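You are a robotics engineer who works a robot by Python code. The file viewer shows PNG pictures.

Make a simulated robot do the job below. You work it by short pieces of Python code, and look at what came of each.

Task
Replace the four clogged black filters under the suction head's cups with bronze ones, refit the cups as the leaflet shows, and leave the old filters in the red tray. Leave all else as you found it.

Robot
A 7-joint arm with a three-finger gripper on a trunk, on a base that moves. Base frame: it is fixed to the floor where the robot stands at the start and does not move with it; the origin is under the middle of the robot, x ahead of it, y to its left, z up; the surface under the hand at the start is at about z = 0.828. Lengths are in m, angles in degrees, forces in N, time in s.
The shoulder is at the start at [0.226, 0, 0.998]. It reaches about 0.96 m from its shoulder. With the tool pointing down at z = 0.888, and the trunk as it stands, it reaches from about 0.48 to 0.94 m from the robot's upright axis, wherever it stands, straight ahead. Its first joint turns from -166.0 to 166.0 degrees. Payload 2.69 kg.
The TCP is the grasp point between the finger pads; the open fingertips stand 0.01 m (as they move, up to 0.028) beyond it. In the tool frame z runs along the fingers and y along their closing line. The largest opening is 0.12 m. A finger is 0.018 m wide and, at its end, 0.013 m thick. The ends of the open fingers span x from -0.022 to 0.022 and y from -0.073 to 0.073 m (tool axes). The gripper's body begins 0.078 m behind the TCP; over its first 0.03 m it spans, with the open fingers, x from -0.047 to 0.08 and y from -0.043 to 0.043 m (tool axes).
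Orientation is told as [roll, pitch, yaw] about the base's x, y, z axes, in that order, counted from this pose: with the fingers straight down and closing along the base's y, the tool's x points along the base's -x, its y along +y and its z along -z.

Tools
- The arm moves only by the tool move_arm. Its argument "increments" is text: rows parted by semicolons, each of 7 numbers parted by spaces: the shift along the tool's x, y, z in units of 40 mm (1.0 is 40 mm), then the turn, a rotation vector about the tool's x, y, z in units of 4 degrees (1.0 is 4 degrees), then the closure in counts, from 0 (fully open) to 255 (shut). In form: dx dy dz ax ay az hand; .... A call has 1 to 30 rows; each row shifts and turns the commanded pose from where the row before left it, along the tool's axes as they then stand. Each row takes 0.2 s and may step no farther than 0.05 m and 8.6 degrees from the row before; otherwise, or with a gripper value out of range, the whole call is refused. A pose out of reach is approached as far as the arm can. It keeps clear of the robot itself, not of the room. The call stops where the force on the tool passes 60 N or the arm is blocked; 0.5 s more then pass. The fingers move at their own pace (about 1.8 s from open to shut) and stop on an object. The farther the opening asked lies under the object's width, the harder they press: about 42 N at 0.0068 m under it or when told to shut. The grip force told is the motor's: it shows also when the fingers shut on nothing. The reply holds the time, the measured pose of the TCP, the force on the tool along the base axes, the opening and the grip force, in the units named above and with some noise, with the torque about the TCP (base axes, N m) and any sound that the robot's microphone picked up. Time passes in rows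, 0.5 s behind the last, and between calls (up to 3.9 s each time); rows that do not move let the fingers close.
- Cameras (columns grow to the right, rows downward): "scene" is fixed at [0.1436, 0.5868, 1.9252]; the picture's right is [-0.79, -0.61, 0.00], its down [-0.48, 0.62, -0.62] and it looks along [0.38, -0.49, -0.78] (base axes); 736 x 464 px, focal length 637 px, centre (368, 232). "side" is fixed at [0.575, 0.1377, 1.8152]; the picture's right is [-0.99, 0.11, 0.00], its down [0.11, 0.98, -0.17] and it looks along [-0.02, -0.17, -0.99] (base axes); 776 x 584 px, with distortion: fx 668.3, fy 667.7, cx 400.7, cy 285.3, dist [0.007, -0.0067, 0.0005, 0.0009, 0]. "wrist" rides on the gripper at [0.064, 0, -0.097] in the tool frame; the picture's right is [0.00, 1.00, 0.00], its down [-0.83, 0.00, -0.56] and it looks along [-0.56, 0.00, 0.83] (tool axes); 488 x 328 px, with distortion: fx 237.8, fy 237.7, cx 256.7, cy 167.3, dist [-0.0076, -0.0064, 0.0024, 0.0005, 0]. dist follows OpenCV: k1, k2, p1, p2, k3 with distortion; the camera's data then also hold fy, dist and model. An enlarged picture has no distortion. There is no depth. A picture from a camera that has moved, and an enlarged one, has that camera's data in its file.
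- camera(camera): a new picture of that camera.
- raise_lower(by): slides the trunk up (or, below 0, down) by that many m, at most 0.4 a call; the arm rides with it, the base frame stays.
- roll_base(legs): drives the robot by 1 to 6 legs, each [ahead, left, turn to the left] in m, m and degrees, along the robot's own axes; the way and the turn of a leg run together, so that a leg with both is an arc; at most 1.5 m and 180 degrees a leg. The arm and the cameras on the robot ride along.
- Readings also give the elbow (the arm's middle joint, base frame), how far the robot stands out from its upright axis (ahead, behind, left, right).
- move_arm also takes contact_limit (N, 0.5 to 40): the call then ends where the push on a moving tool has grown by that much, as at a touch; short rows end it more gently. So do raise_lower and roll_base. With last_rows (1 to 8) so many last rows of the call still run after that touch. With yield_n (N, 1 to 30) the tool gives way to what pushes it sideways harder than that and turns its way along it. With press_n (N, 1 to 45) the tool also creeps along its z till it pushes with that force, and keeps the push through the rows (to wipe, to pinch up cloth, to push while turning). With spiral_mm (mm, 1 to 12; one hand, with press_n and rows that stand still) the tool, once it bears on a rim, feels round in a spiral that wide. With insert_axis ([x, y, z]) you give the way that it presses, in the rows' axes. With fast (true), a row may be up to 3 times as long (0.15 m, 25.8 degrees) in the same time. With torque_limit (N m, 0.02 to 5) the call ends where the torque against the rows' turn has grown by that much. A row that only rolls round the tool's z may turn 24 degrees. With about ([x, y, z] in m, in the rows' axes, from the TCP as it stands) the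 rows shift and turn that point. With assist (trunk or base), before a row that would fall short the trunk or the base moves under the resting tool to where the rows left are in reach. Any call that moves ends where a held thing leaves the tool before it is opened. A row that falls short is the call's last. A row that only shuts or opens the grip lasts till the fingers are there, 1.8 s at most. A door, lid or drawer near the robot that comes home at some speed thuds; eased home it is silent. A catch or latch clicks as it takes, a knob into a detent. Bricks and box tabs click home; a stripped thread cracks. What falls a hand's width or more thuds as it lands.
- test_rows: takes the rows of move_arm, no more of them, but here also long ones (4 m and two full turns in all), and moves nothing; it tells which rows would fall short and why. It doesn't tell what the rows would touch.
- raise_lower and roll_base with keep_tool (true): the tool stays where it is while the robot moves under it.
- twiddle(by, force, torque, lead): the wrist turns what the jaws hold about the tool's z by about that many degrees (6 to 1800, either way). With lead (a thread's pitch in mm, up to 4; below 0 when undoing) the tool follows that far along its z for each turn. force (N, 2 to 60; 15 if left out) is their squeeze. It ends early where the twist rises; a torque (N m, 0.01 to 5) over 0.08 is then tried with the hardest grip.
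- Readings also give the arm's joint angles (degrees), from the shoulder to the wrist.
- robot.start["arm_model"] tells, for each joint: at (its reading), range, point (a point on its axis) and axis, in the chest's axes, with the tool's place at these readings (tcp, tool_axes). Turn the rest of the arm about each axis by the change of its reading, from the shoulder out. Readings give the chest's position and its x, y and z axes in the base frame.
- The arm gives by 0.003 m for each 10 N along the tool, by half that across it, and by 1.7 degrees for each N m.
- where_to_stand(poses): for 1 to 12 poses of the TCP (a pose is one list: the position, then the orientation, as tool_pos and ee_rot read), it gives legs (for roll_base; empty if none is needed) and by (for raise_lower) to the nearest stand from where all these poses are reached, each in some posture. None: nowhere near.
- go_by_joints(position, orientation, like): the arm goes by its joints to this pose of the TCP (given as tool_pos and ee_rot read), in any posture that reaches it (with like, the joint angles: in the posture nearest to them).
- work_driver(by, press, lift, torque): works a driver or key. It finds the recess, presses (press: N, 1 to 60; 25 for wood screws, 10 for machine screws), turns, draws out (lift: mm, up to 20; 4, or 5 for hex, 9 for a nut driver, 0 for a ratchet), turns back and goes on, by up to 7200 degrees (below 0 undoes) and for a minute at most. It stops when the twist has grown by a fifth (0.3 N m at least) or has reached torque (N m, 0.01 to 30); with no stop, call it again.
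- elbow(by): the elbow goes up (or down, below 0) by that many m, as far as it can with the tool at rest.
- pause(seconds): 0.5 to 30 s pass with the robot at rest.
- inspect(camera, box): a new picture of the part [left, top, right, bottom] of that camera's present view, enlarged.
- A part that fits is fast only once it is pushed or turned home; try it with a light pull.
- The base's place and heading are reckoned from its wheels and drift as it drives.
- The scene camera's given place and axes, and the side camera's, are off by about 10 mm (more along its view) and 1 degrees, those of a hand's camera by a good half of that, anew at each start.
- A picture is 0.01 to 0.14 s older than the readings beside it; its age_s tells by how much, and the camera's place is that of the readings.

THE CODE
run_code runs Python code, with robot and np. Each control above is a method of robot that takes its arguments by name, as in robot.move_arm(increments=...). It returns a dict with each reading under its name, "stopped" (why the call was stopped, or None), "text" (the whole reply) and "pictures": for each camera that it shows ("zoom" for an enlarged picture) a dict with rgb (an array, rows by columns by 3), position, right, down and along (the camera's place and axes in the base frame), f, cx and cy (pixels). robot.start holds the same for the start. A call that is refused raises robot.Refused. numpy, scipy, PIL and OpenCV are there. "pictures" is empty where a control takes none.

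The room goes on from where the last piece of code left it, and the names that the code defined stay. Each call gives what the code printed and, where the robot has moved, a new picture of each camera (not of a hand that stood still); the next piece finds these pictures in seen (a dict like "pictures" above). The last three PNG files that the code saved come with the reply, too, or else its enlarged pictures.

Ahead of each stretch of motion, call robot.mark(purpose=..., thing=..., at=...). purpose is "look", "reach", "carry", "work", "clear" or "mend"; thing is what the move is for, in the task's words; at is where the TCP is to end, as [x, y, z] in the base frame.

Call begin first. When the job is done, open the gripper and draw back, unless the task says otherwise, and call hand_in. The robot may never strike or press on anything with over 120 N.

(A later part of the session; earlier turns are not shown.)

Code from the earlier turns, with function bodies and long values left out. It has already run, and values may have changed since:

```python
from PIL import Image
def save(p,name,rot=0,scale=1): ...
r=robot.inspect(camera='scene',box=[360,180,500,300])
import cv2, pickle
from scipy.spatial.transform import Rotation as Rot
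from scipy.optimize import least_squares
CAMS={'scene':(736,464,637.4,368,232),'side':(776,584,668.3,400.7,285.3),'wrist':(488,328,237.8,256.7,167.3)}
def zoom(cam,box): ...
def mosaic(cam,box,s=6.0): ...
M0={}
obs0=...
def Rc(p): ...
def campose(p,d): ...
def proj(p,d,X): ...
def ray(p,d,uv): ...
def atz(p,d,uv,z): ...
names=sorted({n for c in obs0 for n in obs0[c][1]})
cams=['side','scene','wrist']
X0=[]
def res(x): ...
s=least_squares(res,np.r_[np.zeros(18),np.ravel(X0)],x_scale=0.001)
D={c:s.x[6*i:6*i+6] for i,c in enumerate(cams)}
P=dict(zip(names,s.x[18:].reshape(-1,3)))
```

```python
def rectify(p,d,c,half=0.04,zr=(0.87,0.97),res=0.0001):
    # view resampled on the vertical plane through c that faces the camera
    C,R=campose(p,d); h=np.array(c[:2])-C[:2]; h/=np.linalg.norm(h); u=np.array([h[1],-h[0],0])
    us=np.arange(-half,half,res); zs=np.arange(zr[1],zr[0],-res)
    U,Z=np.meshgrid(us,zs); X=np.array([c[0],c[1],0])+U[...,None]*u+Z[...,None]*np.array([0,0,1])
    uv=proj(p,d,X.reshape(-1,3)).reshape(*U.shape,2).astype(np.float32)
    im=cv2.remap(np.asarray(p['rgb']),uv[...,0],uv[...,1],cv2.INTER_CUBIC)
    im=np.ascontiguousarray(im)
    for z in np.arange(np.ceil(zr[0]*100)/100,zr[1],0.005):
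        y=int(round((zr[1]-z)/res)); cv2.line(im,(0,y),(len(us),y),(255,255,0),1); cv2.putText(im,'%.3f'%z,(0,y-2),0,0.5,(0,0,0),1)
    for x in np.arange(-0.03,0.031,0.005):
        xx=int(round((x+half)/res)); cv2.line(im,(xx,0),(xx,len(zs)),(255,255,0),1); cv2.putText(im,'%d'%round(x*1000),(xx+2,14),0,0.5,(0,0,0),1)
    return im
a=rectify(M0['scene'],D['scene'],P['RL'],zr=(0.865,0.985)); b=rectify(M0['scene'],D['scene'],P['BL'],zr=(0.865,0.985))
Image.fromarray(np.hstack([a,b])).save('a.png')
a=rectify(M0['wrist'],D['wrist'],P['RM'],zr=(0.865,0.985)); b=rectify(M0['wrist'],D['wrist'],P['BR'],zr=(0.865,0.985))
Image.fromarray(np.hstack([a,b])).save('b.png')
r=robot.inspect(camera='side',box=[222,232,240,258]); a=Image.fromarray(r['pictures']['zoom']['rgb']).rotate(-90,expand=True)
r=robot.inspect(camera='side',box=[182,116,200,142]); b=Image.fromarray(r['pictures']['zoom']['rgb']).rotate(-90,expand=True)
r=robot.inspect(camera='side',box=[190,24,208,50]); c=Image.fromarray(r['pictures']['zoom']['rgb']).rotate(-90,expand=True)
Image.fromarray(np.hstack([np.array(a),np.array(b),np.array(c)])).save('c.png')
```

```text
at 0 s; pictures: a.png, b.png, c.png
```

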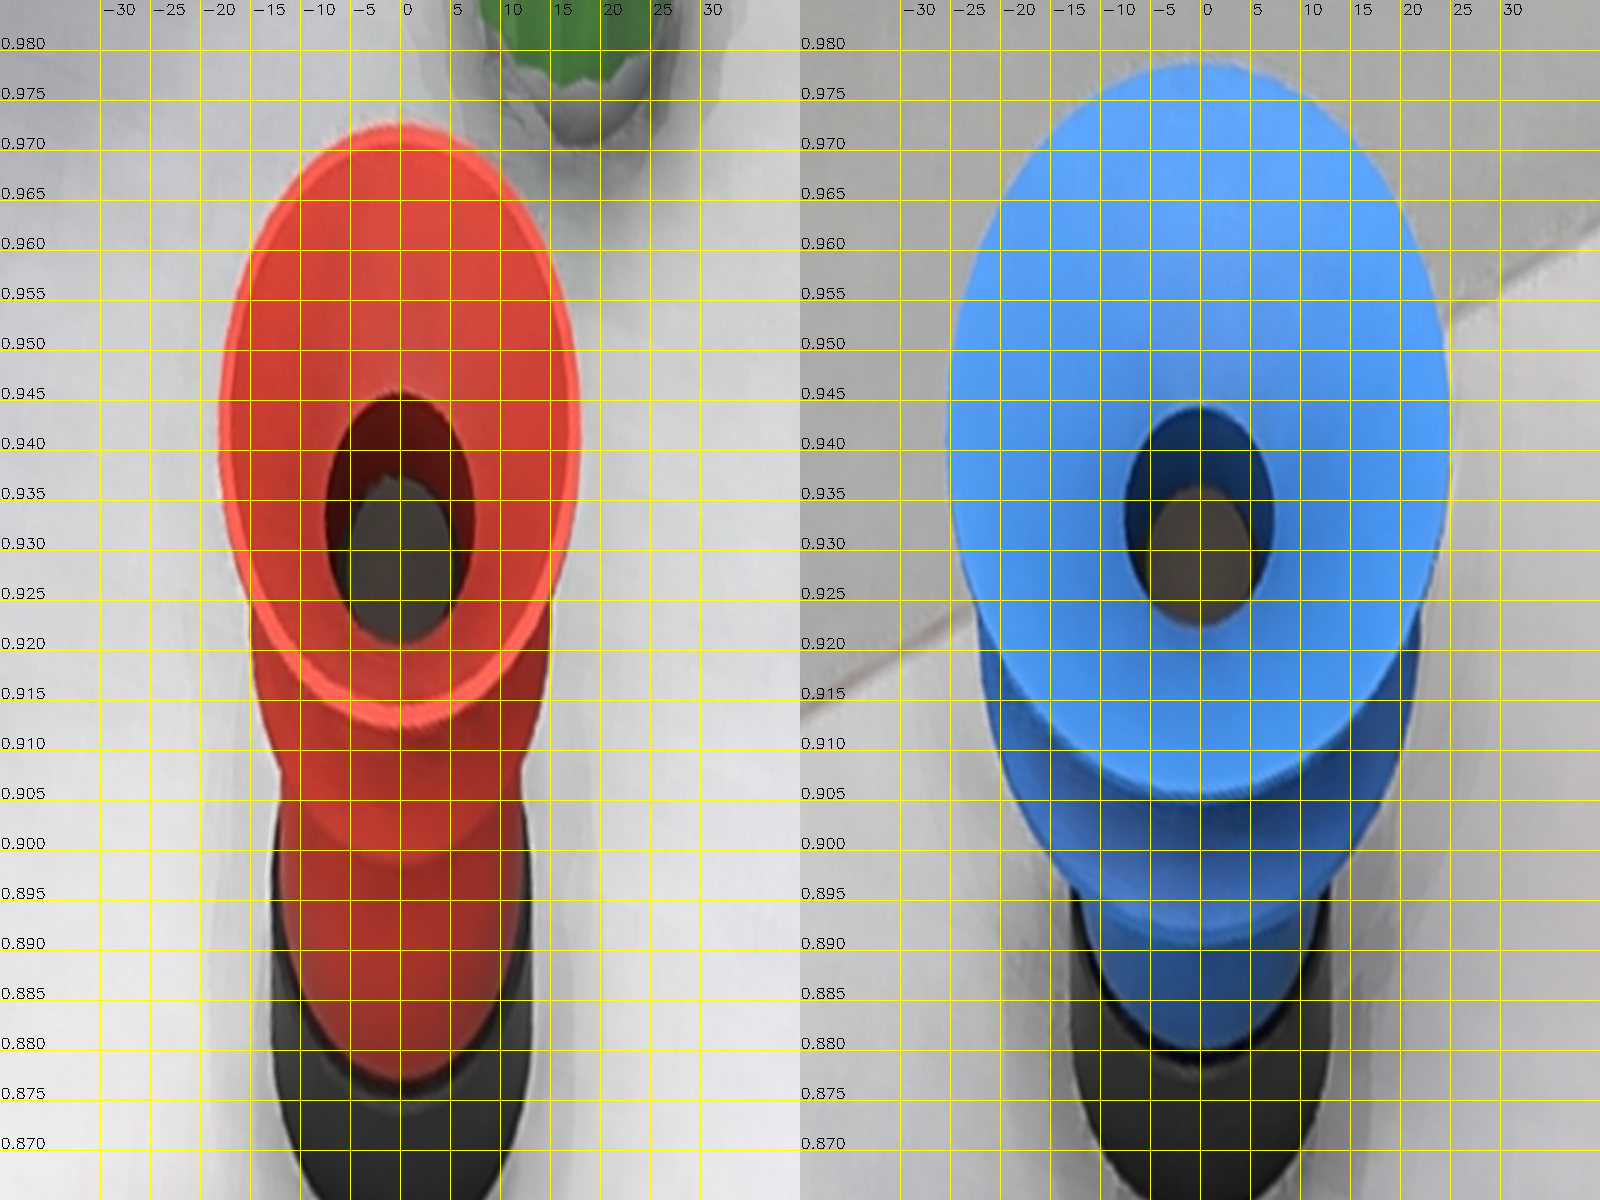

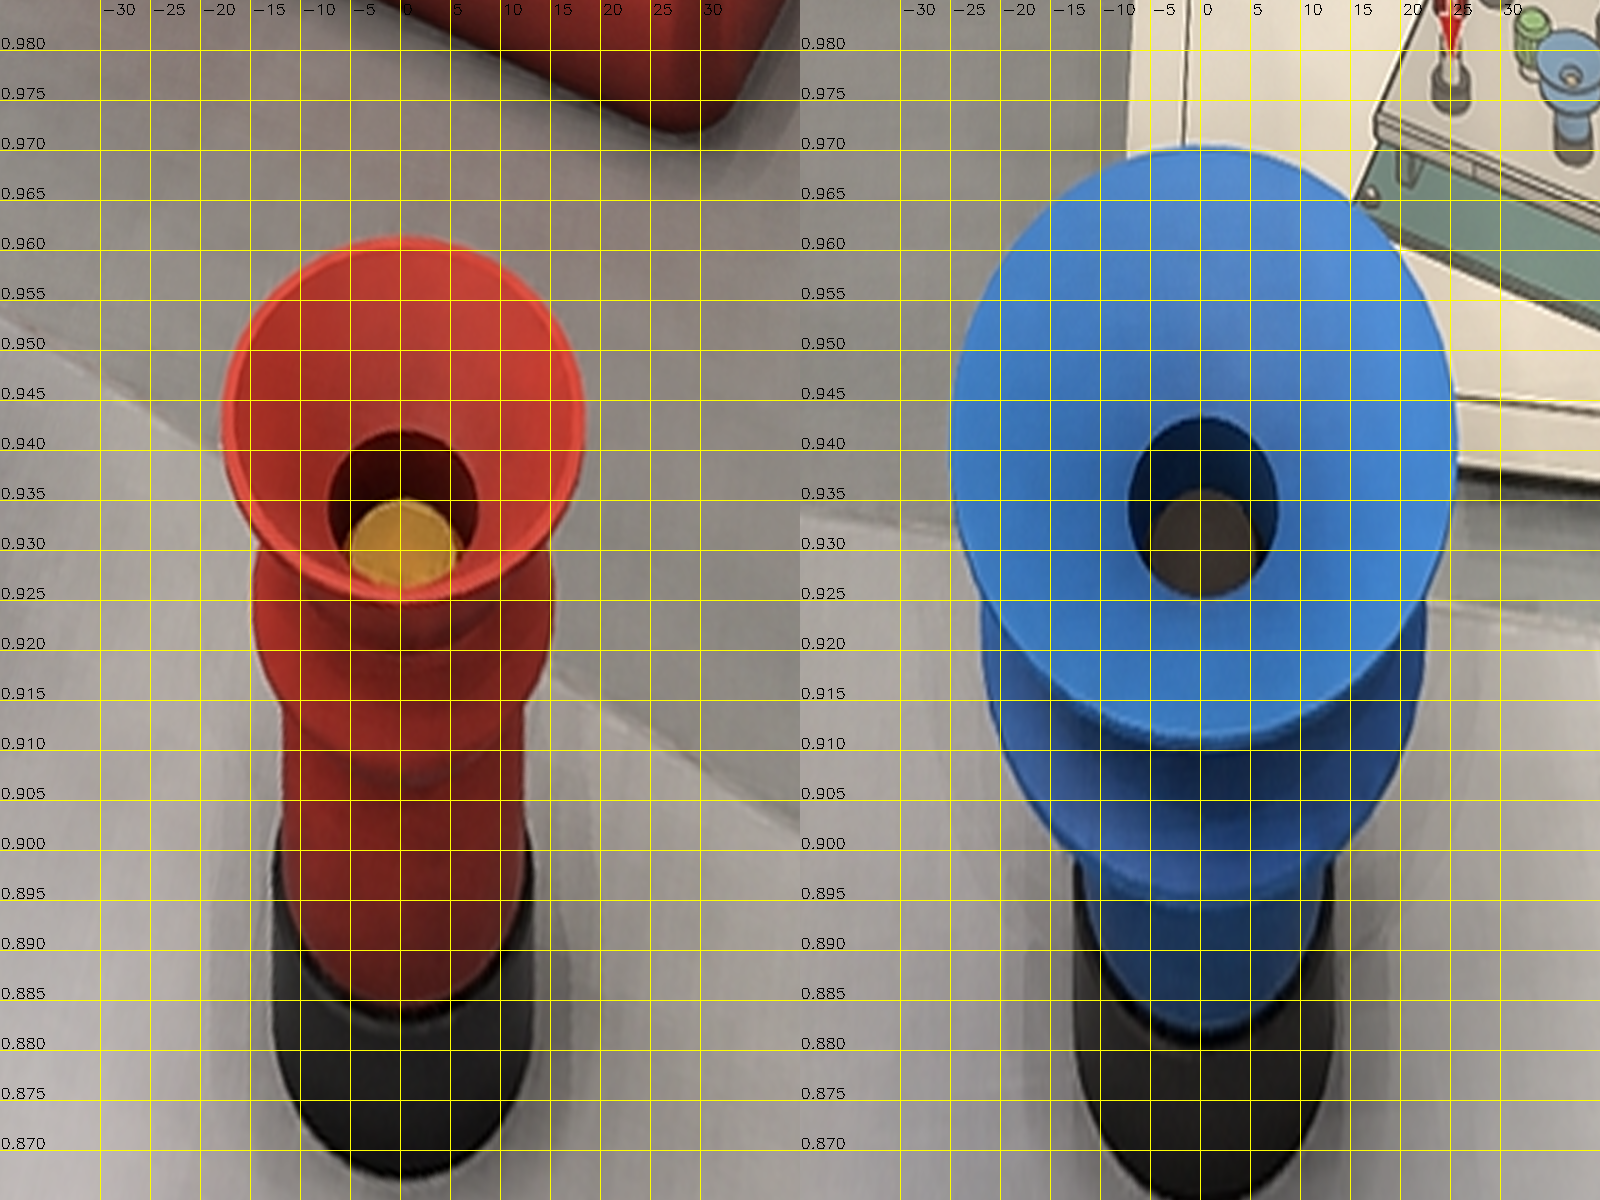

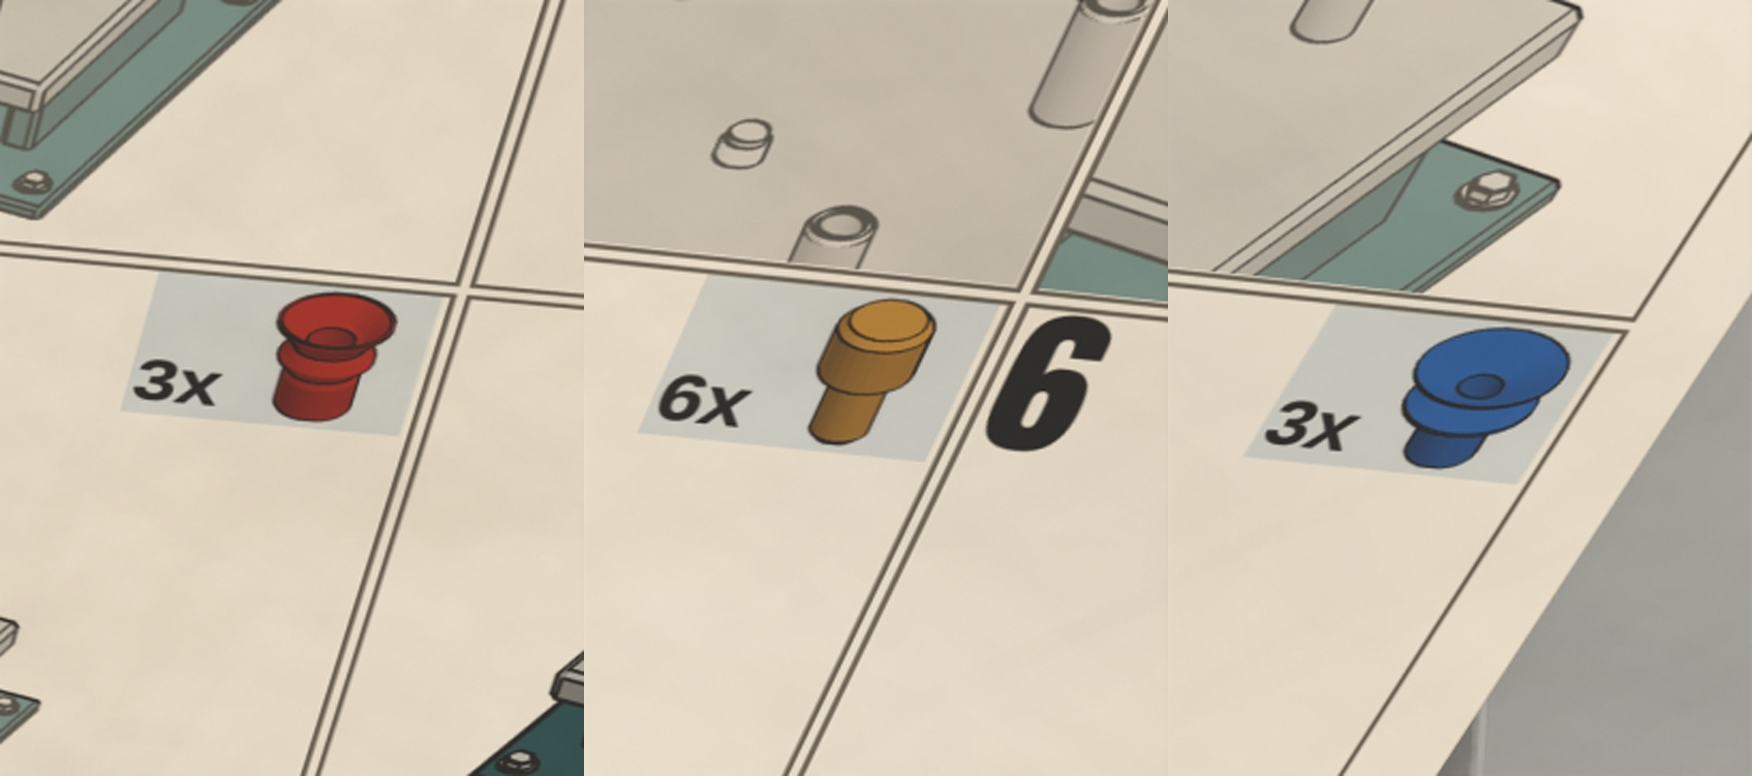

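```python
r=robot.camera(camera='wrist'); print(r.keys()); print(r['text'])
L=[robot.camera(camera='wrist') for i in range(12)]
pp=np.array([l['pictures']['wrist']['position'] for l in L]); print(pp.mean(0),pp.std(0))
pp=np.array([l['pictures']['wrist']['along'] for l in L]); print(pp.mean(0),pp.std(0))
if 'tool_pos' in L[0]:
    for k in ['tool_pos','ee_rot','ft_force','joint angles','width']:
        pp=np.array([l[k] for l in L]); print(k,pp.mean(0),pp.std(0))
sc=M0['scene']
for n,uv in {'q1':(322,671),'q2':(408.5,788),'q3':(500.5,913.5),'q4':(162.5,779),'q5':(245.5,904)}.items():
    print(n,atz(sc,D['scene'],np.array(uv)/0.6,0.830))
for uv in [(432,125),(555,243),(308,408),(188,275)]: print('tray',atz(sc,D['scene'],np.array(uv)/0.6,0.847))
S=robot.start['pictures']['side']
for uv in [(107,406),(206,411),(196,536),(95,533)]: print('tray side',atz(S,D['side'],uv,0.847))
for uv in [(263,341),(284,73)]: print('leaflet foot',atz(S,D['side'],uv,0.82))
def tri(obs):
    A=np.zeros((3,3)); b=np.zeros(3)
    for p,d,uv in obs:
        C,v=ray(p,d,uv); Mx=np.eye(3)-np.outer(v,v); A+=Mx; b+=Mx@C
    X=np.linalg.solve(A,b); return X,[np.linalg.norm(proj(p,d,X)[0]-uv) for p,d,uv in obs]
print('leaflet top left',tri([(S,D['side'],(75,317)),(robot.start['pictures']['scene'],D['scene'],(226,123))]))
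```

```text
dict_keys(['stopped', 'text', 'taken', 'pictures'])
taken
[0.4852 0.0416 1.1644] [0. 0. 0.]
[ 0.5561  0.0041 -0.8311] [0. 0. 0.]
q1 [0.7793 0.3865 0.83  ]
q2 [0.6954 0.4028 0.83  ]
q3 [0.6118 0.4193 0.83  ]
q4 [0.7966 0.4755 0.83  ]
q5 [0.713 0.492 0.83 ]
tray [0.9978 0.1053 0.847 ]
tray [0.8736 0.1227 0.847 ]
tray [0.8987 0.2879 0.847 ]
tray [1.024  0.2699 0.847 ]
tray side [1.0028 0.0994 0.847 ]
tray side [0.8622 0.1241 0.847 ]
tray side [0.8888 0.2925 0.847 ]
tray side [1.0281 0.2713 0.847 ]
leaflet foot [0.7777 0.0315 0.82  ]
leaflet foot [ 0.7058 -0.3925  0.82  ]
leaflet top left (array([0.9287, 0.0087, 1.0844]), [np.float64(0.022274662064436707), np.float64(0.012198820562553192)])
at 0 s; pictures: none, as the robot has not moved
```

```python
R0=np.diag([-1.,1.,-1.])
def Rof(rpy): return Rot.from_euler('xyz',rpy,degrees=True).as_matrix()@R0
def rpyof(R): return Rot.from_matrix(R@R0.T).as_euler('xyz',degrees=True)
YAW=-11.0
RW=Rof([0,0,YAW])
CMD={'p':np.array([0.5495,0.0425,1.0667]),'R':R0.copy(),'g':0.0}
def cnt(w): return float(np.clip(255*(1-w/0.12),0,255))
def rounded(pts,rad):
    pts=[np.array(p,float) for p in pts]; out=[pts[0]]
    for i in range(1,len(pts)-1):
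        a,b,c=pts[i-1],pts[i],pts[i+1]
        la,lc=np.linalg.norm(a-b),np.linalg.norm(c-b)
        r_=rad[i-1] if hasattr(rad,'__len__') else rad
        ra=min(r_,la*(1 if i==1 else 0.5)); rc=min(r_,lc*(1 if i==len(pts)-2 else 0.5))
        s,e=b+(a-b)/max(la,1e-9)*ra,b+(c-b)/max(lc,1e-9)*rc
        for t in np.linspace(0,1,15): out.append((1-t)**2*s+2*t*(1-t)*b+t*t*e)
    out.append(pts[-1]); return np.array(out)
def plan(pts,R=None,g=None,rad=0.03,step=0.04,acc=0.012,gspan=(0,1),start=None):
    st=start or CMD
    path=rounded([st['p']]+list(pts),rad); sl=np.r_[0,np.cumsum(np.linalg.norm(np.diff(path,axis=0),axis=1))]; Ltot=sl[-1]
    R=st['R'] if R is None else R; g=st['g'] if g is None else g
    rv=Rot.from_matrix(st['R'].T@R).as_rotvec(); n=1
    while True:
        k=np.arange(1,n+1); v=np.minimum(step,np.minimum(k,n+1-k)*acc)
        if v.sum()>=Ltot and np.degrees(np.linalg.norm(rv))*v.max()/v.sum()<8: break
        n+=1
    fr=np.cumsum(v)/v.sum(); poses=[]
    for i,f in enumerate(fr):
        p=np.array([np.interp(f*Ltot,sl,path[:,j]) for j in range(3)])
        gf=np.clip(((i+1)/n-gspan[0])/max(gspan[1]-gspan[0],1e-6),0,1)
        poses.append((p,st['R']@Rot.from_rotvec(rv*f).as_matrix(),g if gf>0 else st['g']))
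    return poses
def rows_of(poses,start=None):
    st=start or CMD; p,R=st['p'],st['R']; rows=[]
    for q,Q,g in poses:
        d=R.T@(q-p)/0.04; w=np.degrees(Rot.from_matrix(R.T@Q).as_rotvec())/4
        rows.append(' '.join('%.5f'%x for x in np.r_[d,w])+' %d'%round(g)); p,R=q,Q
    return '; '.join(rows)
LOG=[]
def run(poses,quiet=False,**kw):
    r=robot.move_arm(increments=rows_of(poses),**kw)
    CMD.update(p=poses[-1][0].copy(),R=poses[-1][1].copy(),g=poses[-1][2])
    LOG.append((dict(CMD),{k:v for k,v in r.items() if k!='pictures'},kw)); 
    global last; last=r
    if not quiet: show(r)
    return r
def show(r):
    print('t',r['t'],'pos',r['tool_pos'],'d(mm)',np.round((np.array(r['tool_pos'])-CMD['p'])*1000,1),'rot',r['ee_rot'],'F',r['ft_force'],'T',r['ft_torque'],'w',r['width'],'gf',r['grasp_force'],'stop',r['stopped'])
    std=('t:','tool_pos','ee_rot','ft_force','ft_torque','width','grasp_force','joint angles','elbow','trunk travel','robot x','stands out','chest')
    ex=[l for l in r['text'].split('\n') if not l.startswith(std)]
    if ex: print('   ',' | '.join(ex))
def still(n=1,g=None): return [(CMD['p'].copy(),CMD['R'].copy(),CMD['g'] if g is None else g)]*n
tests=[[0.595,0.135,0.96],[0.713,0.492,0.90],[0.779,0.386,0.89],[0.612,0.419,0.89],[0.905,0.17,0.88],[0.905,0.23,0.88],[0.905,0.2,1.0],[0.574,-0.228,0.865],[0.673,0.027,0.95]]
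for t in tests:
    print(t,robot.test_rows(increments=rows_of([(np.array(t),RW,0)]))['text'])
print(robot.where_to_stand(poses=[t+[0,0,YAW] for t in tests])['text'])
```

```text
[0.595, 0.135, 0.96] every row is in reach
[0.713, 0.492, 0.9] every row is in reach
[0.779, 0.386, 0.89] every row is in reach
[0.612, 0.419, 0.89] every row is in reach
[0.905, 0.17, 0.88] every row is in reach
[0.905, 0.23, 0.88] would fall short: row 1 (row 1: the arm is stretched; short by 0.004 m and 0.0 degrees; no clear posture reaches the last pose from here; it does with the base 0.1 m ahead and 0.0 to the left; it does with the tool turned by [8.0, -12.0, 0.0] degrees about the base axes; with assist the robot looks for a place from which the rows are in reach)
[0.905, 0.2, 1.0] would fall short: row 1 (row 1: the arm is stretched; short by 0.026 m and 1.0 degrees; no clear posture reaches the last pose from here; it does with the base 0.1 m ahead and 0.0 to the left; it does with the tool turned by [17.0, -25.0, 0.0] degrees about the base axes; with assist the robot looks for a place from which the rows are in reach)
[0.574, -0.228, 0.865] every row is in reach
[0.673, 0.027, 0.95] every row is in reach
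legs: [[0.15, 0.075, 0.0]]
by: 0.0
at 0 s; pictures: scene, wrist, side
```

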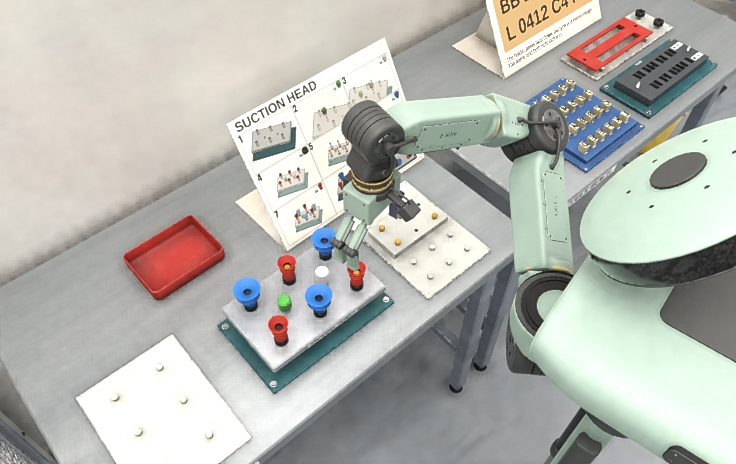

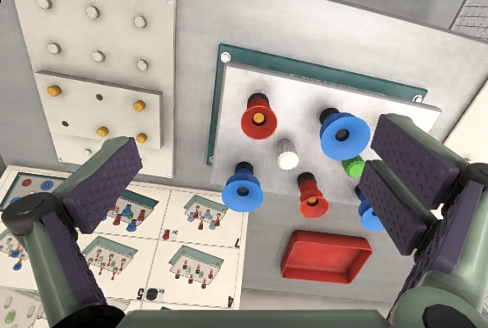

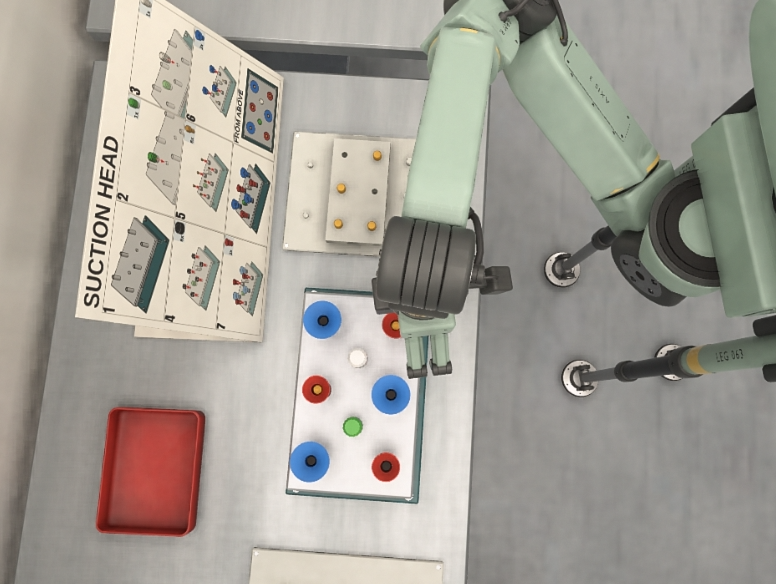

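```python
robot.mark(purpose='reach',thing='near middle blue cup',at=[0.595,0.135,0.945])
r=run(plan([[0.595,0.135,1.03],[0.595,0.135,0.995]],R=RW,g=round(cnt(0.068))))
print(r['text'])
V={}  # wrist views
def wview(name,box=[10,0,480,300],s=4):
    m=mosaic('wrist',box,s); m['cmd']={k:np.copy(v) for k,v in CMD.items()}; m['read']={k:last[k] for k in ['tool_pos','ee_rot','width','ft_force','joint angles','chest position']}; V[name]=m; return m
V['start']=M0['wrist']; V['start']['read']={k:robot.start[k] for k in ['tool_pos','ee_rot','width','ft_force','joint angles','chest position']}
m=wview('BM_above'); save(m,'a.png')
print(m['position'],m['along'],r['pictures']['wrist']['position'])
S1={'scene':mosaic('scene',[240,190,380,330]),'side':mosaic('side',[320,340,460,480])}
save(S1['scene'],'b.png'); save(S1['side'],'c.png')
```

```text
t 1.6 pos [0.5945, 0.1352, 0.996] d(mm) [-0.5  0.2  1. ] rot [-0.4, 0.0, -11.0] F [0.5, 0.1, 0.1] T [0.01, 0.02, 0.02] w 0.0685 gf 0.0 stop None
    joints allow a turn about the tool's z of: [270.0, -80.0]
t: 1.6
tool_pos: [0.5945, 0.1352, 0.996]
ee_rot: [-0.4, 0.0, -11.0]
ft_force: [0.5, 0.1, 0.1]
ft_torque: [0.01, 0.02, 0.02]
width: 0.0685
grasp_force: 0.0
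joint angles: [43.6, 114.6, -68.4, 112.6, -58.8, 98.9, -92.9]
elbow: [0.4823, -0.1985, 1.1613]
joints allow a turn about the tool's z of: [270.0, -80.0]
trunk travel left (down, up): [-0.575, 0.038]
robot x, y, heading: [0.001, -0.0041, -0.0]
stands out: [0.645, 0.306, 0.306, 0.306]
chest position: [0.1264, -0.0006, 0.9977]
chest axes: [[1.0, 0.0, -0.0001], [0.0, 1.0, 0.0], [0.0001, 0.0, 1.0]]
Traceback (most recent call last):
  File "code10", line 10, in <module>
    print(m['position'],m['along'],r['pictures']['wrist']['position'])
                                   ~~~~~~~~~~~~~^^^^^^^^^
KeyError: 'wrist'
at 2 s; pictures: scene, wrist, side, a.png
```

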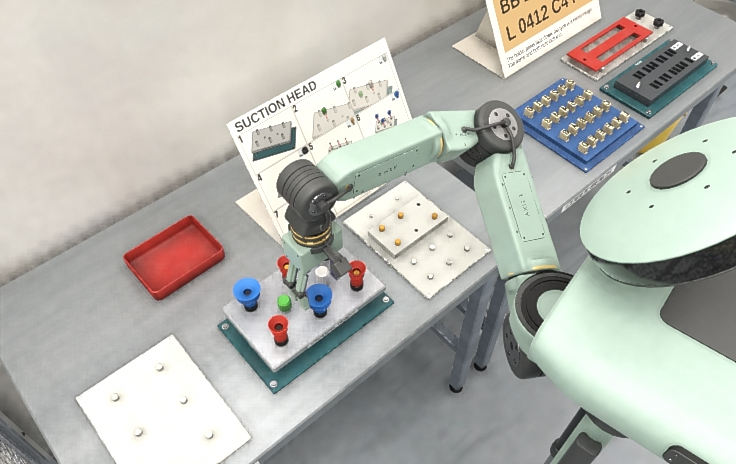

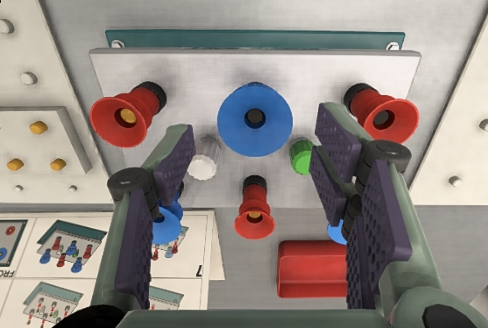

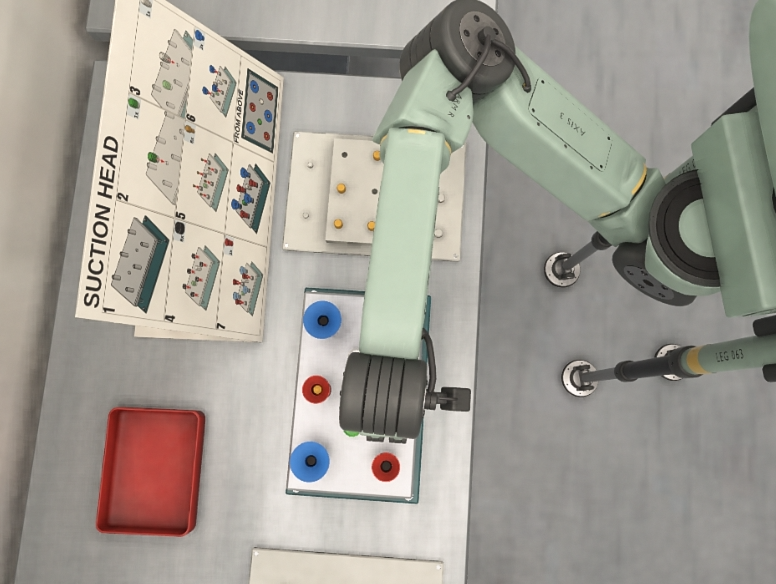

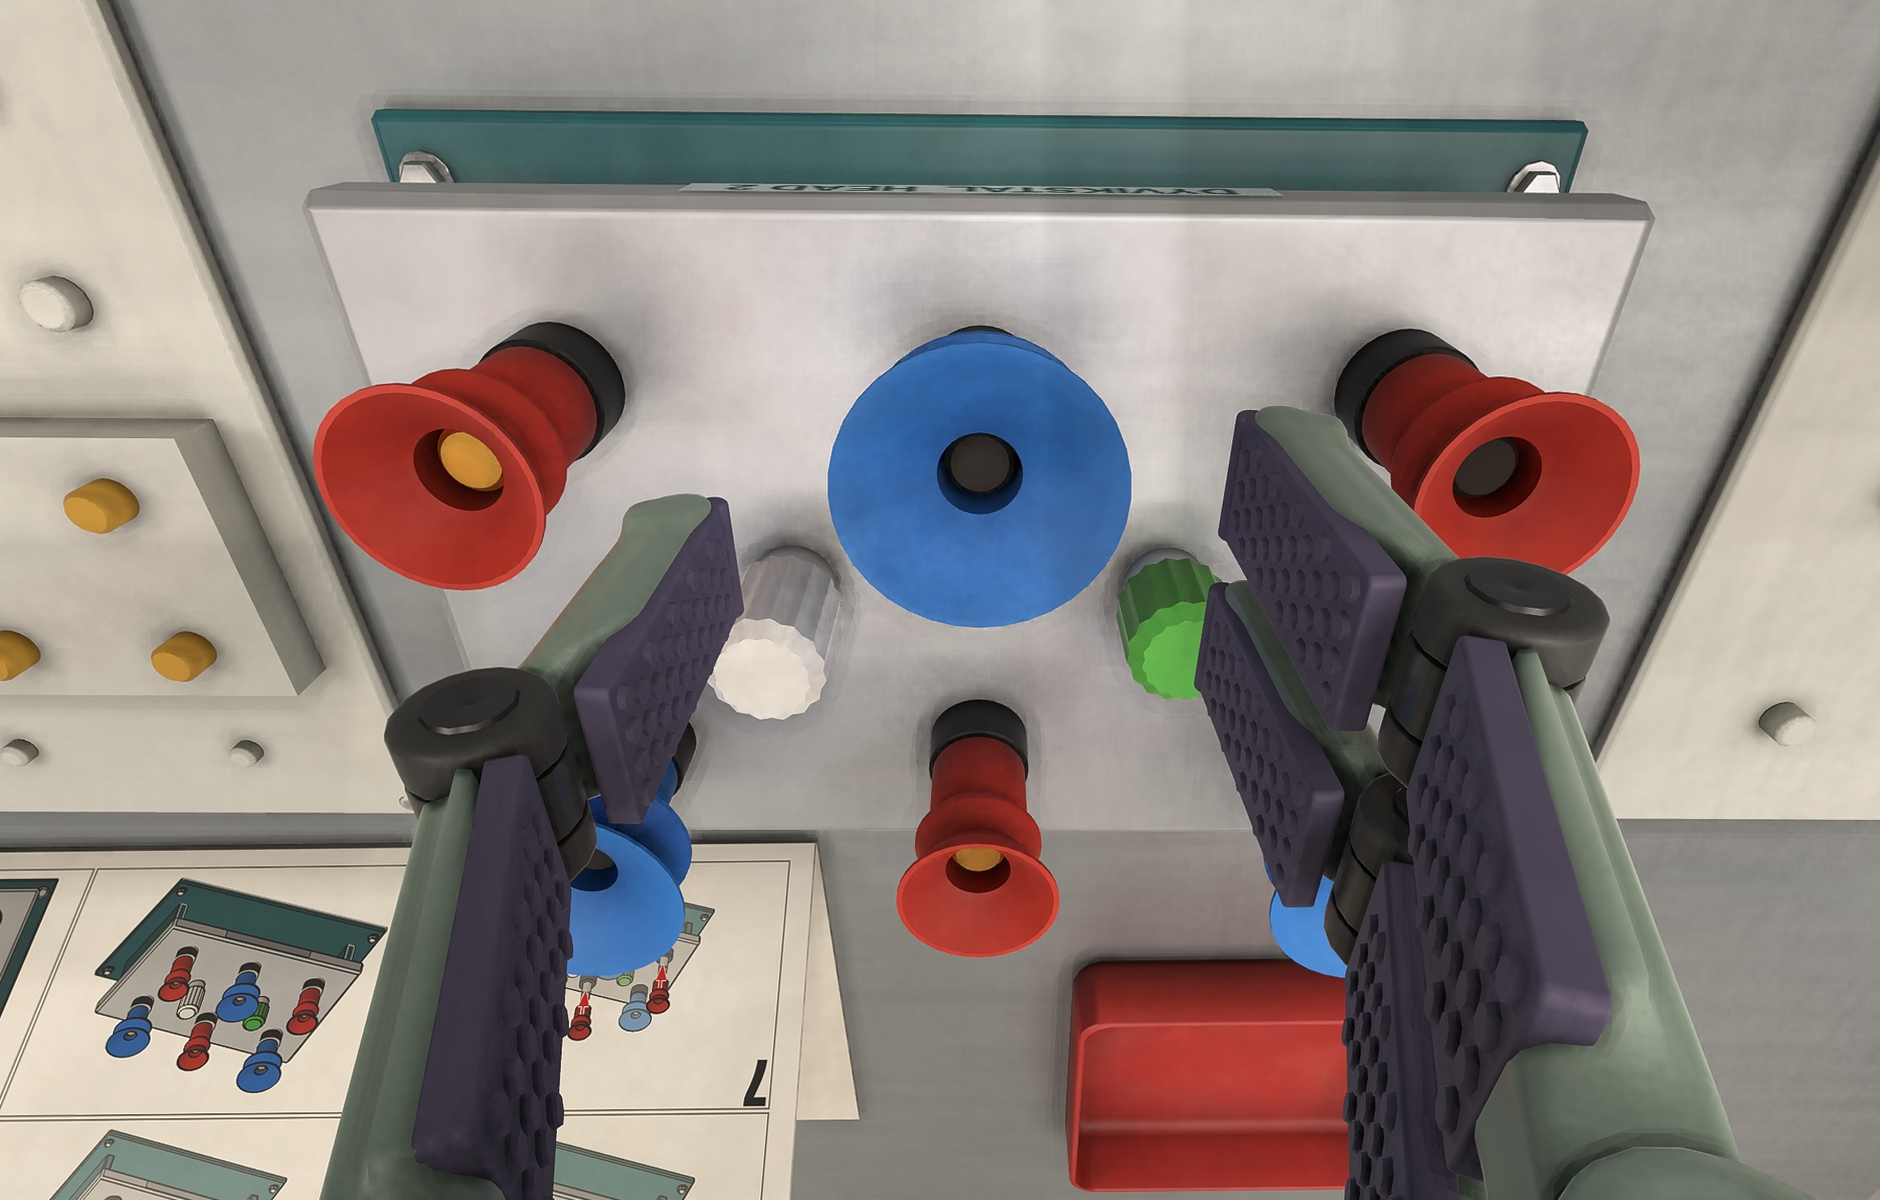

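```python
S1={'scene':mosaic('scene',[240,190,380,330]),'side':mosaic('side',[320,340,460,480])}
def crop(p,box,k=3,grid=20,name=None,marks=[],gamma=1.0):
    l,t,r_,b=box; im=np.asarray(p['rgb'])[t:b,l:r_]
    if gamma!=1: im=(255*(im/255.)**gamma).astype(np.uint8)
    im=cv2.resize(im,None,fx=k,fy=k,interpolation=cv2.INTER_CUBIC)
    if grid:
        for x in range((l//grid+1)*grid,r_,grid):
            X=int((x-l+0.5)*k); cv2.line(im,(X,0),(X,10),(255,255,0),1); cv2.putText(im,str(x),(X-14,22),0,0.4,(255,255,0),1)
            for y in range((t//grid+1)*grid,b,grid):
                Y=int((y-t+0.5)*k); cv2.circle(im,(X,Y),1,(255,255,0),-1)
        for y in range((t//grid+1)*grid,b,grid):
            Y=int((y-t+0.5)*k); cv2.line(im,(0,Y),(10,Y),(255,255,0),1); cv2.putText(im,str(y),(12,Y+4),0,0.4,(255,255,0),1)
    for uv in marks:
        for q in np.atleast_2d(uv): cv2.circle(im,(int(round((q[0]-l+0.5)*k-0.5)),int(round((q[1]-t+0.5)*k-0.5))),1,(0,255,0),-1)
    if name: Image.fromarray(im).save(name)
    return im
m=V['BM_above']
crop(m,[540,470,780,850],3,name='a.png',gamma=0.6); crop(m,[1170,390,1430,930],3,name='b.png',gamma=0.6); save(S1['scene'],'c.png',0,1.5)
print(m['position'],m['right'],m['down'],m['along'])
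```

```text
[0.5335 0.1491 1.0929] [ 0.1867  0.9823 -0.0056] [ 0.8169 -0.1521  0.5564] [ 0.5457 -0.1085 -0.8309]
at 2 s; pictures: a.png, b.png, c.png
```

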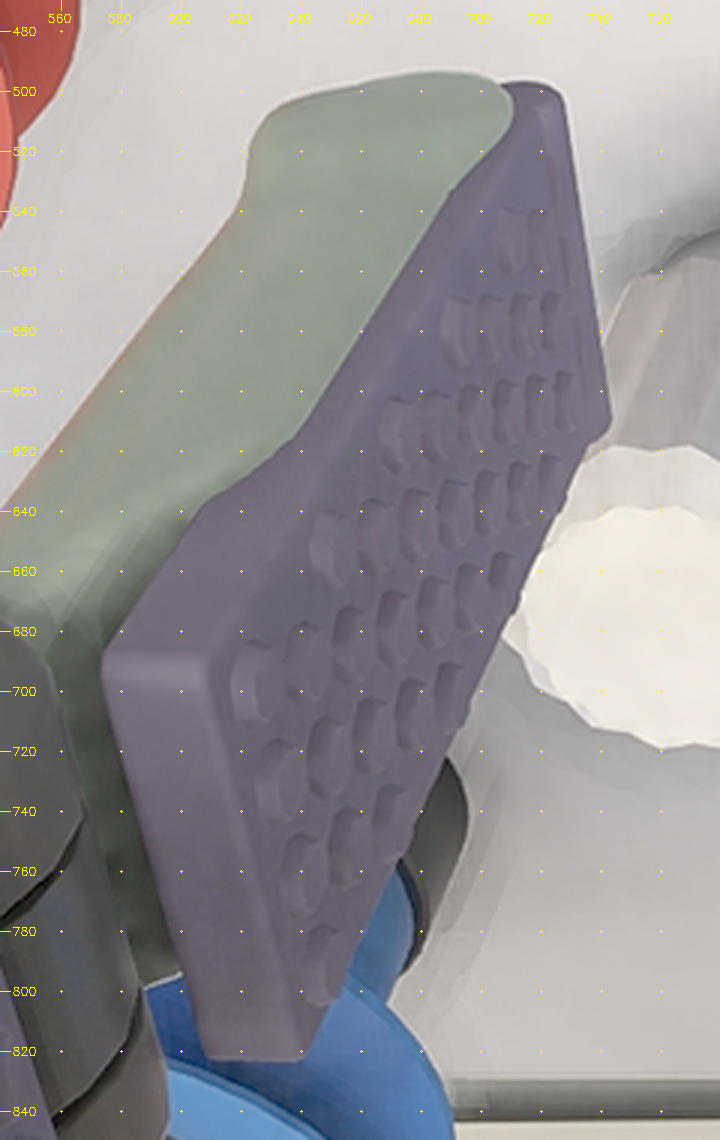

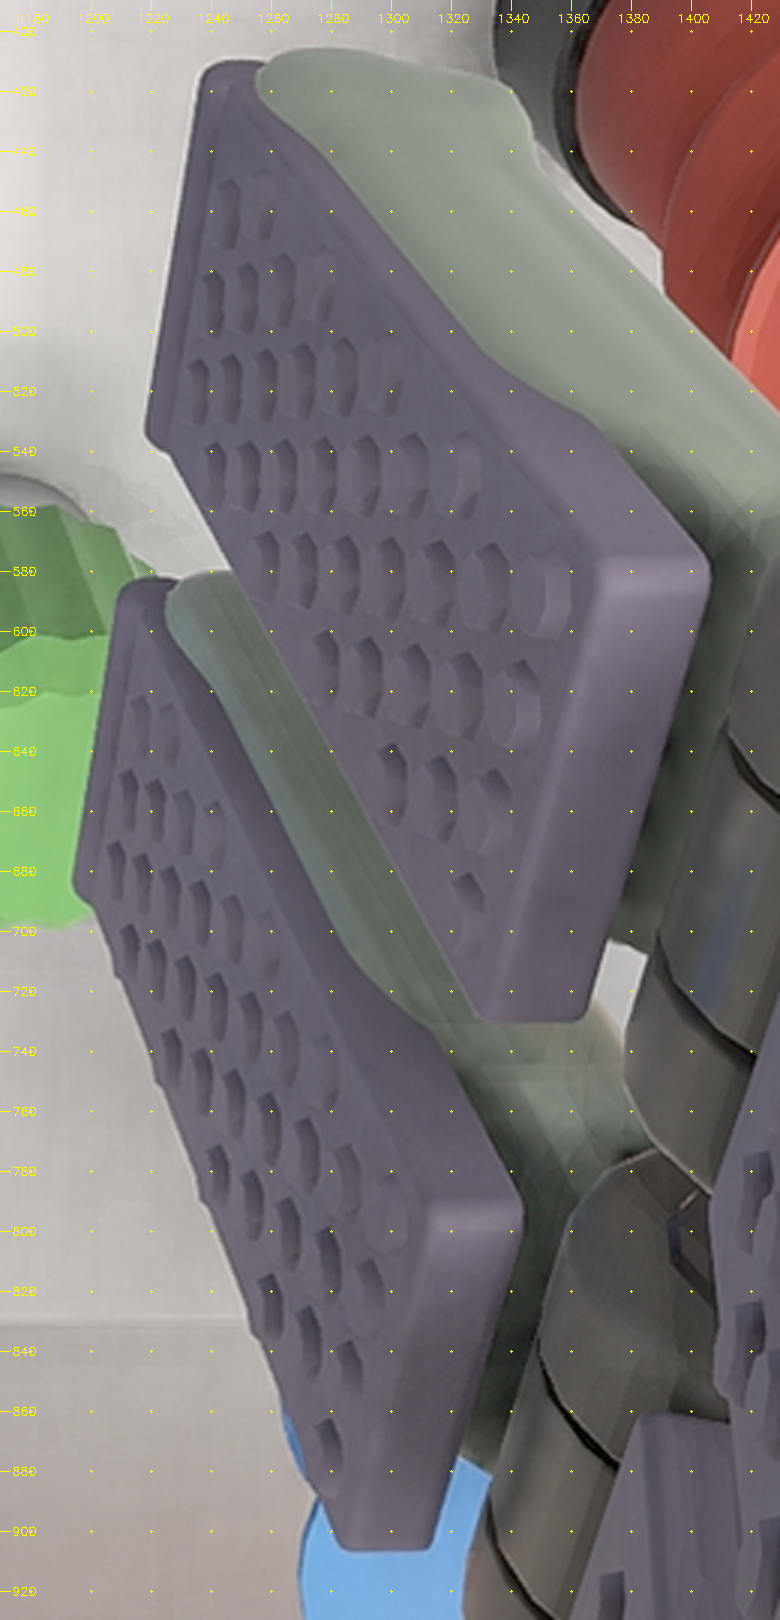

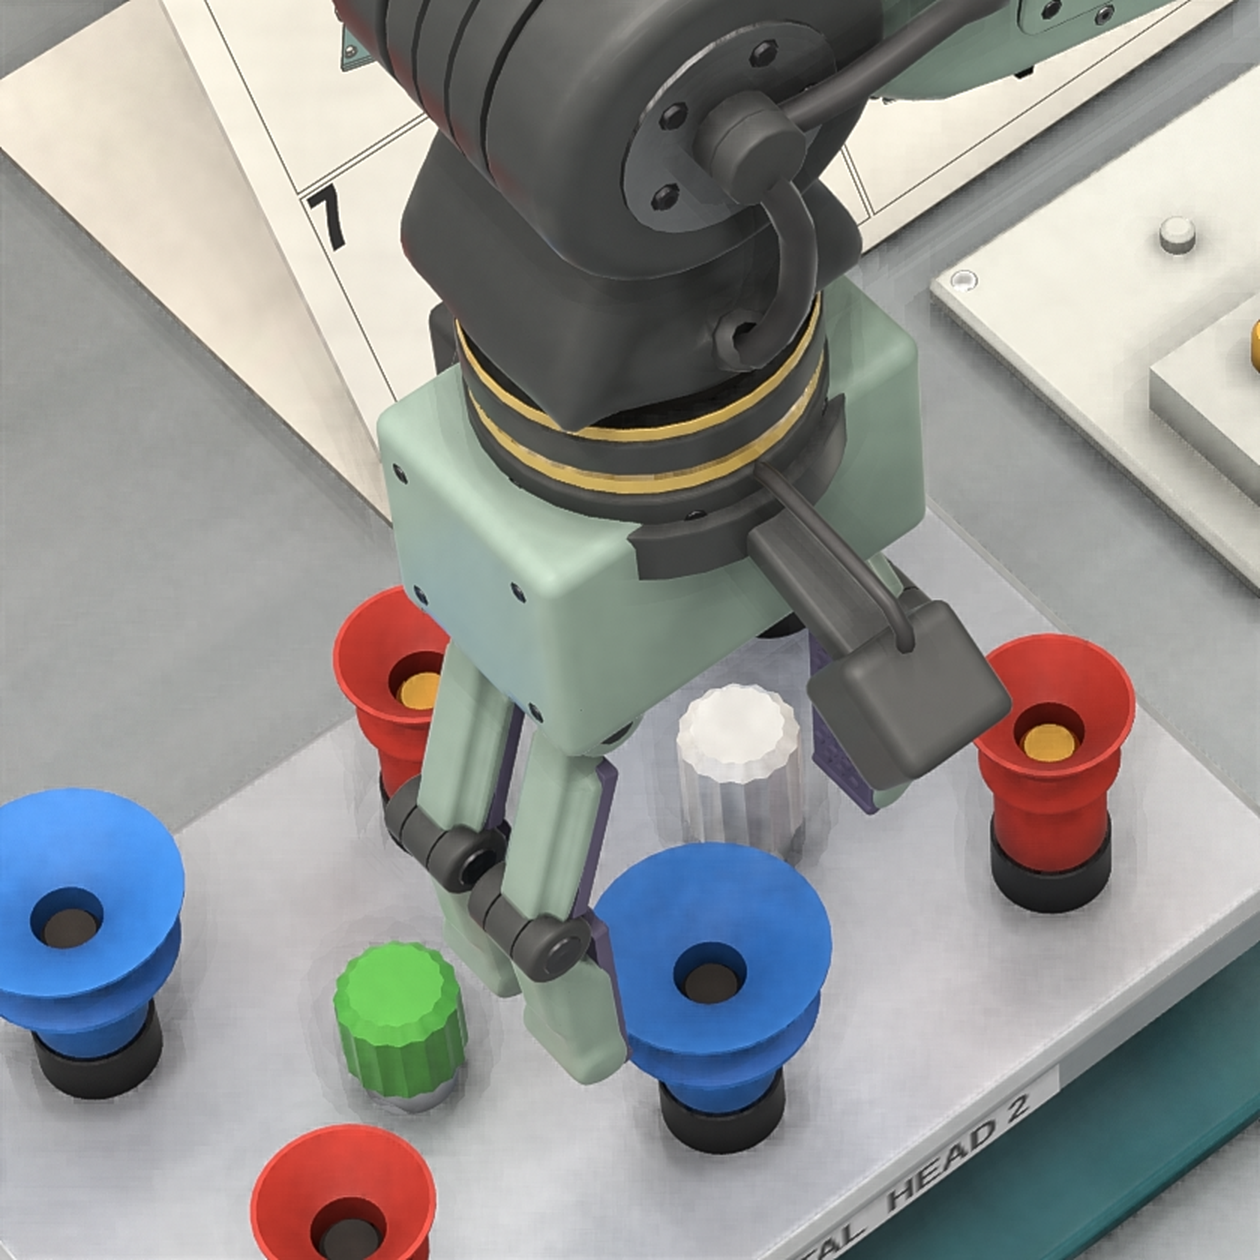

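```python
from scipy.ndimage import map_coordinates, gaussian_filter
# nominal wrist mount in the tool frame
TC=np.array([0.064,0,-0.097]); ang=np.arctan2(0.5561,0.8311)
def tool_from_view(m):
    R=Rc(m); RCT=np.array([[0,1,0],[-np.cos(A0),0,-np.sin(A0)],[-np.sin(A0),0,np.cos(A0)]]).T
    Rt=R@RCT.T; return np.array(m['position'])-Rt@TC,Rt
for k,m in V.items():
    Rt=Rof(m['read']['ee_rot']); print(k,Rt.T@(m['position']-m['read']['tool_pos']),(Rt.T@Rc(m)).T.ravel())
A0=np.radians(33.75)
RCT=np.array([[0,1,0],[-np.cos(A0),0,-np.sin(A0)],[-np.sin(A0),0,np.cos(A0)]]).T
for k,m in V.items():
    p,R=tool_from_view(m); print(p,rpyof(R),m['read']['tool_pos'],m['read']['ee_rot'])
def edges(p,pose,c,r,win=8,n=90,sign=None,arc=None,test=None,thr=4):
    # edge points near the projection of a level circle; pose=(C,R)
    if 'blur' not in p: p['blur']=gaussian_filter(np.asarray(p['rgb']).astype(np.float32),(1.0,1.0,0))
    im=p['blur']; C,R=pose; th=np.linspace(0,2*np.pi,n,endpoint=False)
    h=np.array(c[:2])-C[:2]; a0=np.arctan2(h[1],h[0])
    if arc is not None:
        t=np.degrees(np.abs((th+np.pi)%(2*np.pi)-np.pi)); th=th[(t>=arc[0])&(t<=arc[1])]
    def pj(t,rr):
        X=np.c_[c[0]+rr*np.cos(t+a0),c[1]+rr*np.sin(t+a0),np.full(len(t),c[2])]; q=(X-C)@R
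        return np.c_[p['f']*q[:,0]/q[:,2]+p['cx'],p['f']*q[:,1]/q[:,2]+p['cy']]
    u=pj(th,r); tg=pj(th+0.01,r)-u; nn=np.c_[tg[:,1],-tg[:,0]]; nn/=np.linalg.norm(nn,axis=1)[:,None]
    nn*=np.sign(np.sum(nn*(pj(th,r*1.05)-u),1))[:,None]
    s=np.arange(-win-4,win+4.01,0.25); out=[]
    for ui,ni in zip(u,nn):
        q=ui+s[:,None]*ni
        if q.min()<1 or q[:,0].max()>im.shape[1]-2 or q[:,1].max()>im.shape[0]-2: continue
        col=np.stack([map_coordinates(im[...,k],[q[:,1],q[:,0]],order=1) for k in range(3)],1)
        gr=(col[4:]-col[:-4]); ss=s[2:-2]
        g=np.linalg.norm(gr,axis=1) if sign is None else sign*gr.sum(1)/1.7
        g=np.where(np.abs(ss)<=win,g,-1e9); i=int(np.argmax(g))
        if g[i]<thr or abs(ss[i])>=win-0.3: continue
        j=slice(max(i-4,0),i+5); w=np.maximum(g[j]-0.7*g[i],0); s0=(w*ss[j]).sum()/w.sum()
        ci,co=col[max(i+2-12,0)],col[min(i+2+12,len(s)-1)]
        if test and not test(ci,co): continue
        out.append(ui+s0*ni)
    return np.array(out).reshape(-1,2)
isblue=lambda c:c[2]>c[0]*1.5+10 and c[2]>60
isred=lambda c:c[0]>c[2]*1.7+10 and c[0]>c[1]*1.7
isgrey=lambda c:c.min()>85 and c.max()<c.min()*1.3
def back(p,pose,uv,z):
    C,R=pose; uv=np.atleast_2d(uv); v=np.c_[(uv[:,0]-p['cx'])/p['f'],(uv[:,1]-p['cy'])/p['f'],np.ones(len(uv))]@R.T
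    return C+v*((z-C[2])/v[:,2])[:,None]
def pj(p,pose,X):
    C,R=pose; q=(np.atleast_2d(X)-C)@R
    return np.c_[p['f']*q[:,0]/q[:,2]+p['cx'],p['f']*q[:,1]/q[:,2]+p['cy']]
CUPS=['BL','BM','BR','RL','RM','RR']
def cup_edges(p,pose,n,c,win=8,which=('rim','bore')):
    col=isblue if n[0]=='B' else isred; o={}
    o['rim']=edges(p,pose,[c[0],c[1],c[2]],0.025 if n[0]=='B' else 0.018,win=win,arc=(0,110),test=lambda a,b:col(a) and isgrey(b))
    o['bore']=edges(p,pose,[c[0],c[1],c[2]-0.0097],0.0075,win=win*0.7,n=48,sign=1,test=lambda a,b:col(b) and a.sum()<0.62*b.sum())
    return o
m=V['BM_above']; pose=campose(m,D['wrist']); mk=[]
for n in CUPS:
    e=cup_edges(m,pose,n,P[n],win=14); mk+=[e['rim'],e['bore']]; print(n,len(e['rim']),len(e['bore']))
crop(m,[280,280,1680,1000],1,0,'a.png',marks=[x for x in mk if len(x)])
```

```text
start [ 0.0638 -0.0017 -0.0974] [ 0.0051  1.     -0.0021 -0.8321  0.0031 -0.5547 -0.5546  0.0045  0.8321]
BM_above [ 0.0625  0.0013 -0.0969] [ 0.0041  1.     -0.0014 -0.8309  0.0027 -0.5564 -0.5564  0.0034  0.8309]
[0.5493 0.0421 1.0674] [ 0.0186 -0.0371  0.3911] [0.5492, 0.0432, 1.0671] [-0.1, -0.1, 0.1]
[0.5964 0.1366 0.996 ] [ -0.3218  -0.0562 -10.7621] [0.5945, 0.1352, 0.996] [-0.4, 0.0, -11.0]
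BL 8 4
BM 55 48
BR 15 24
RL 30 48
RM 55 33
RR 49 33
at 2 s; pictures: a.png
```

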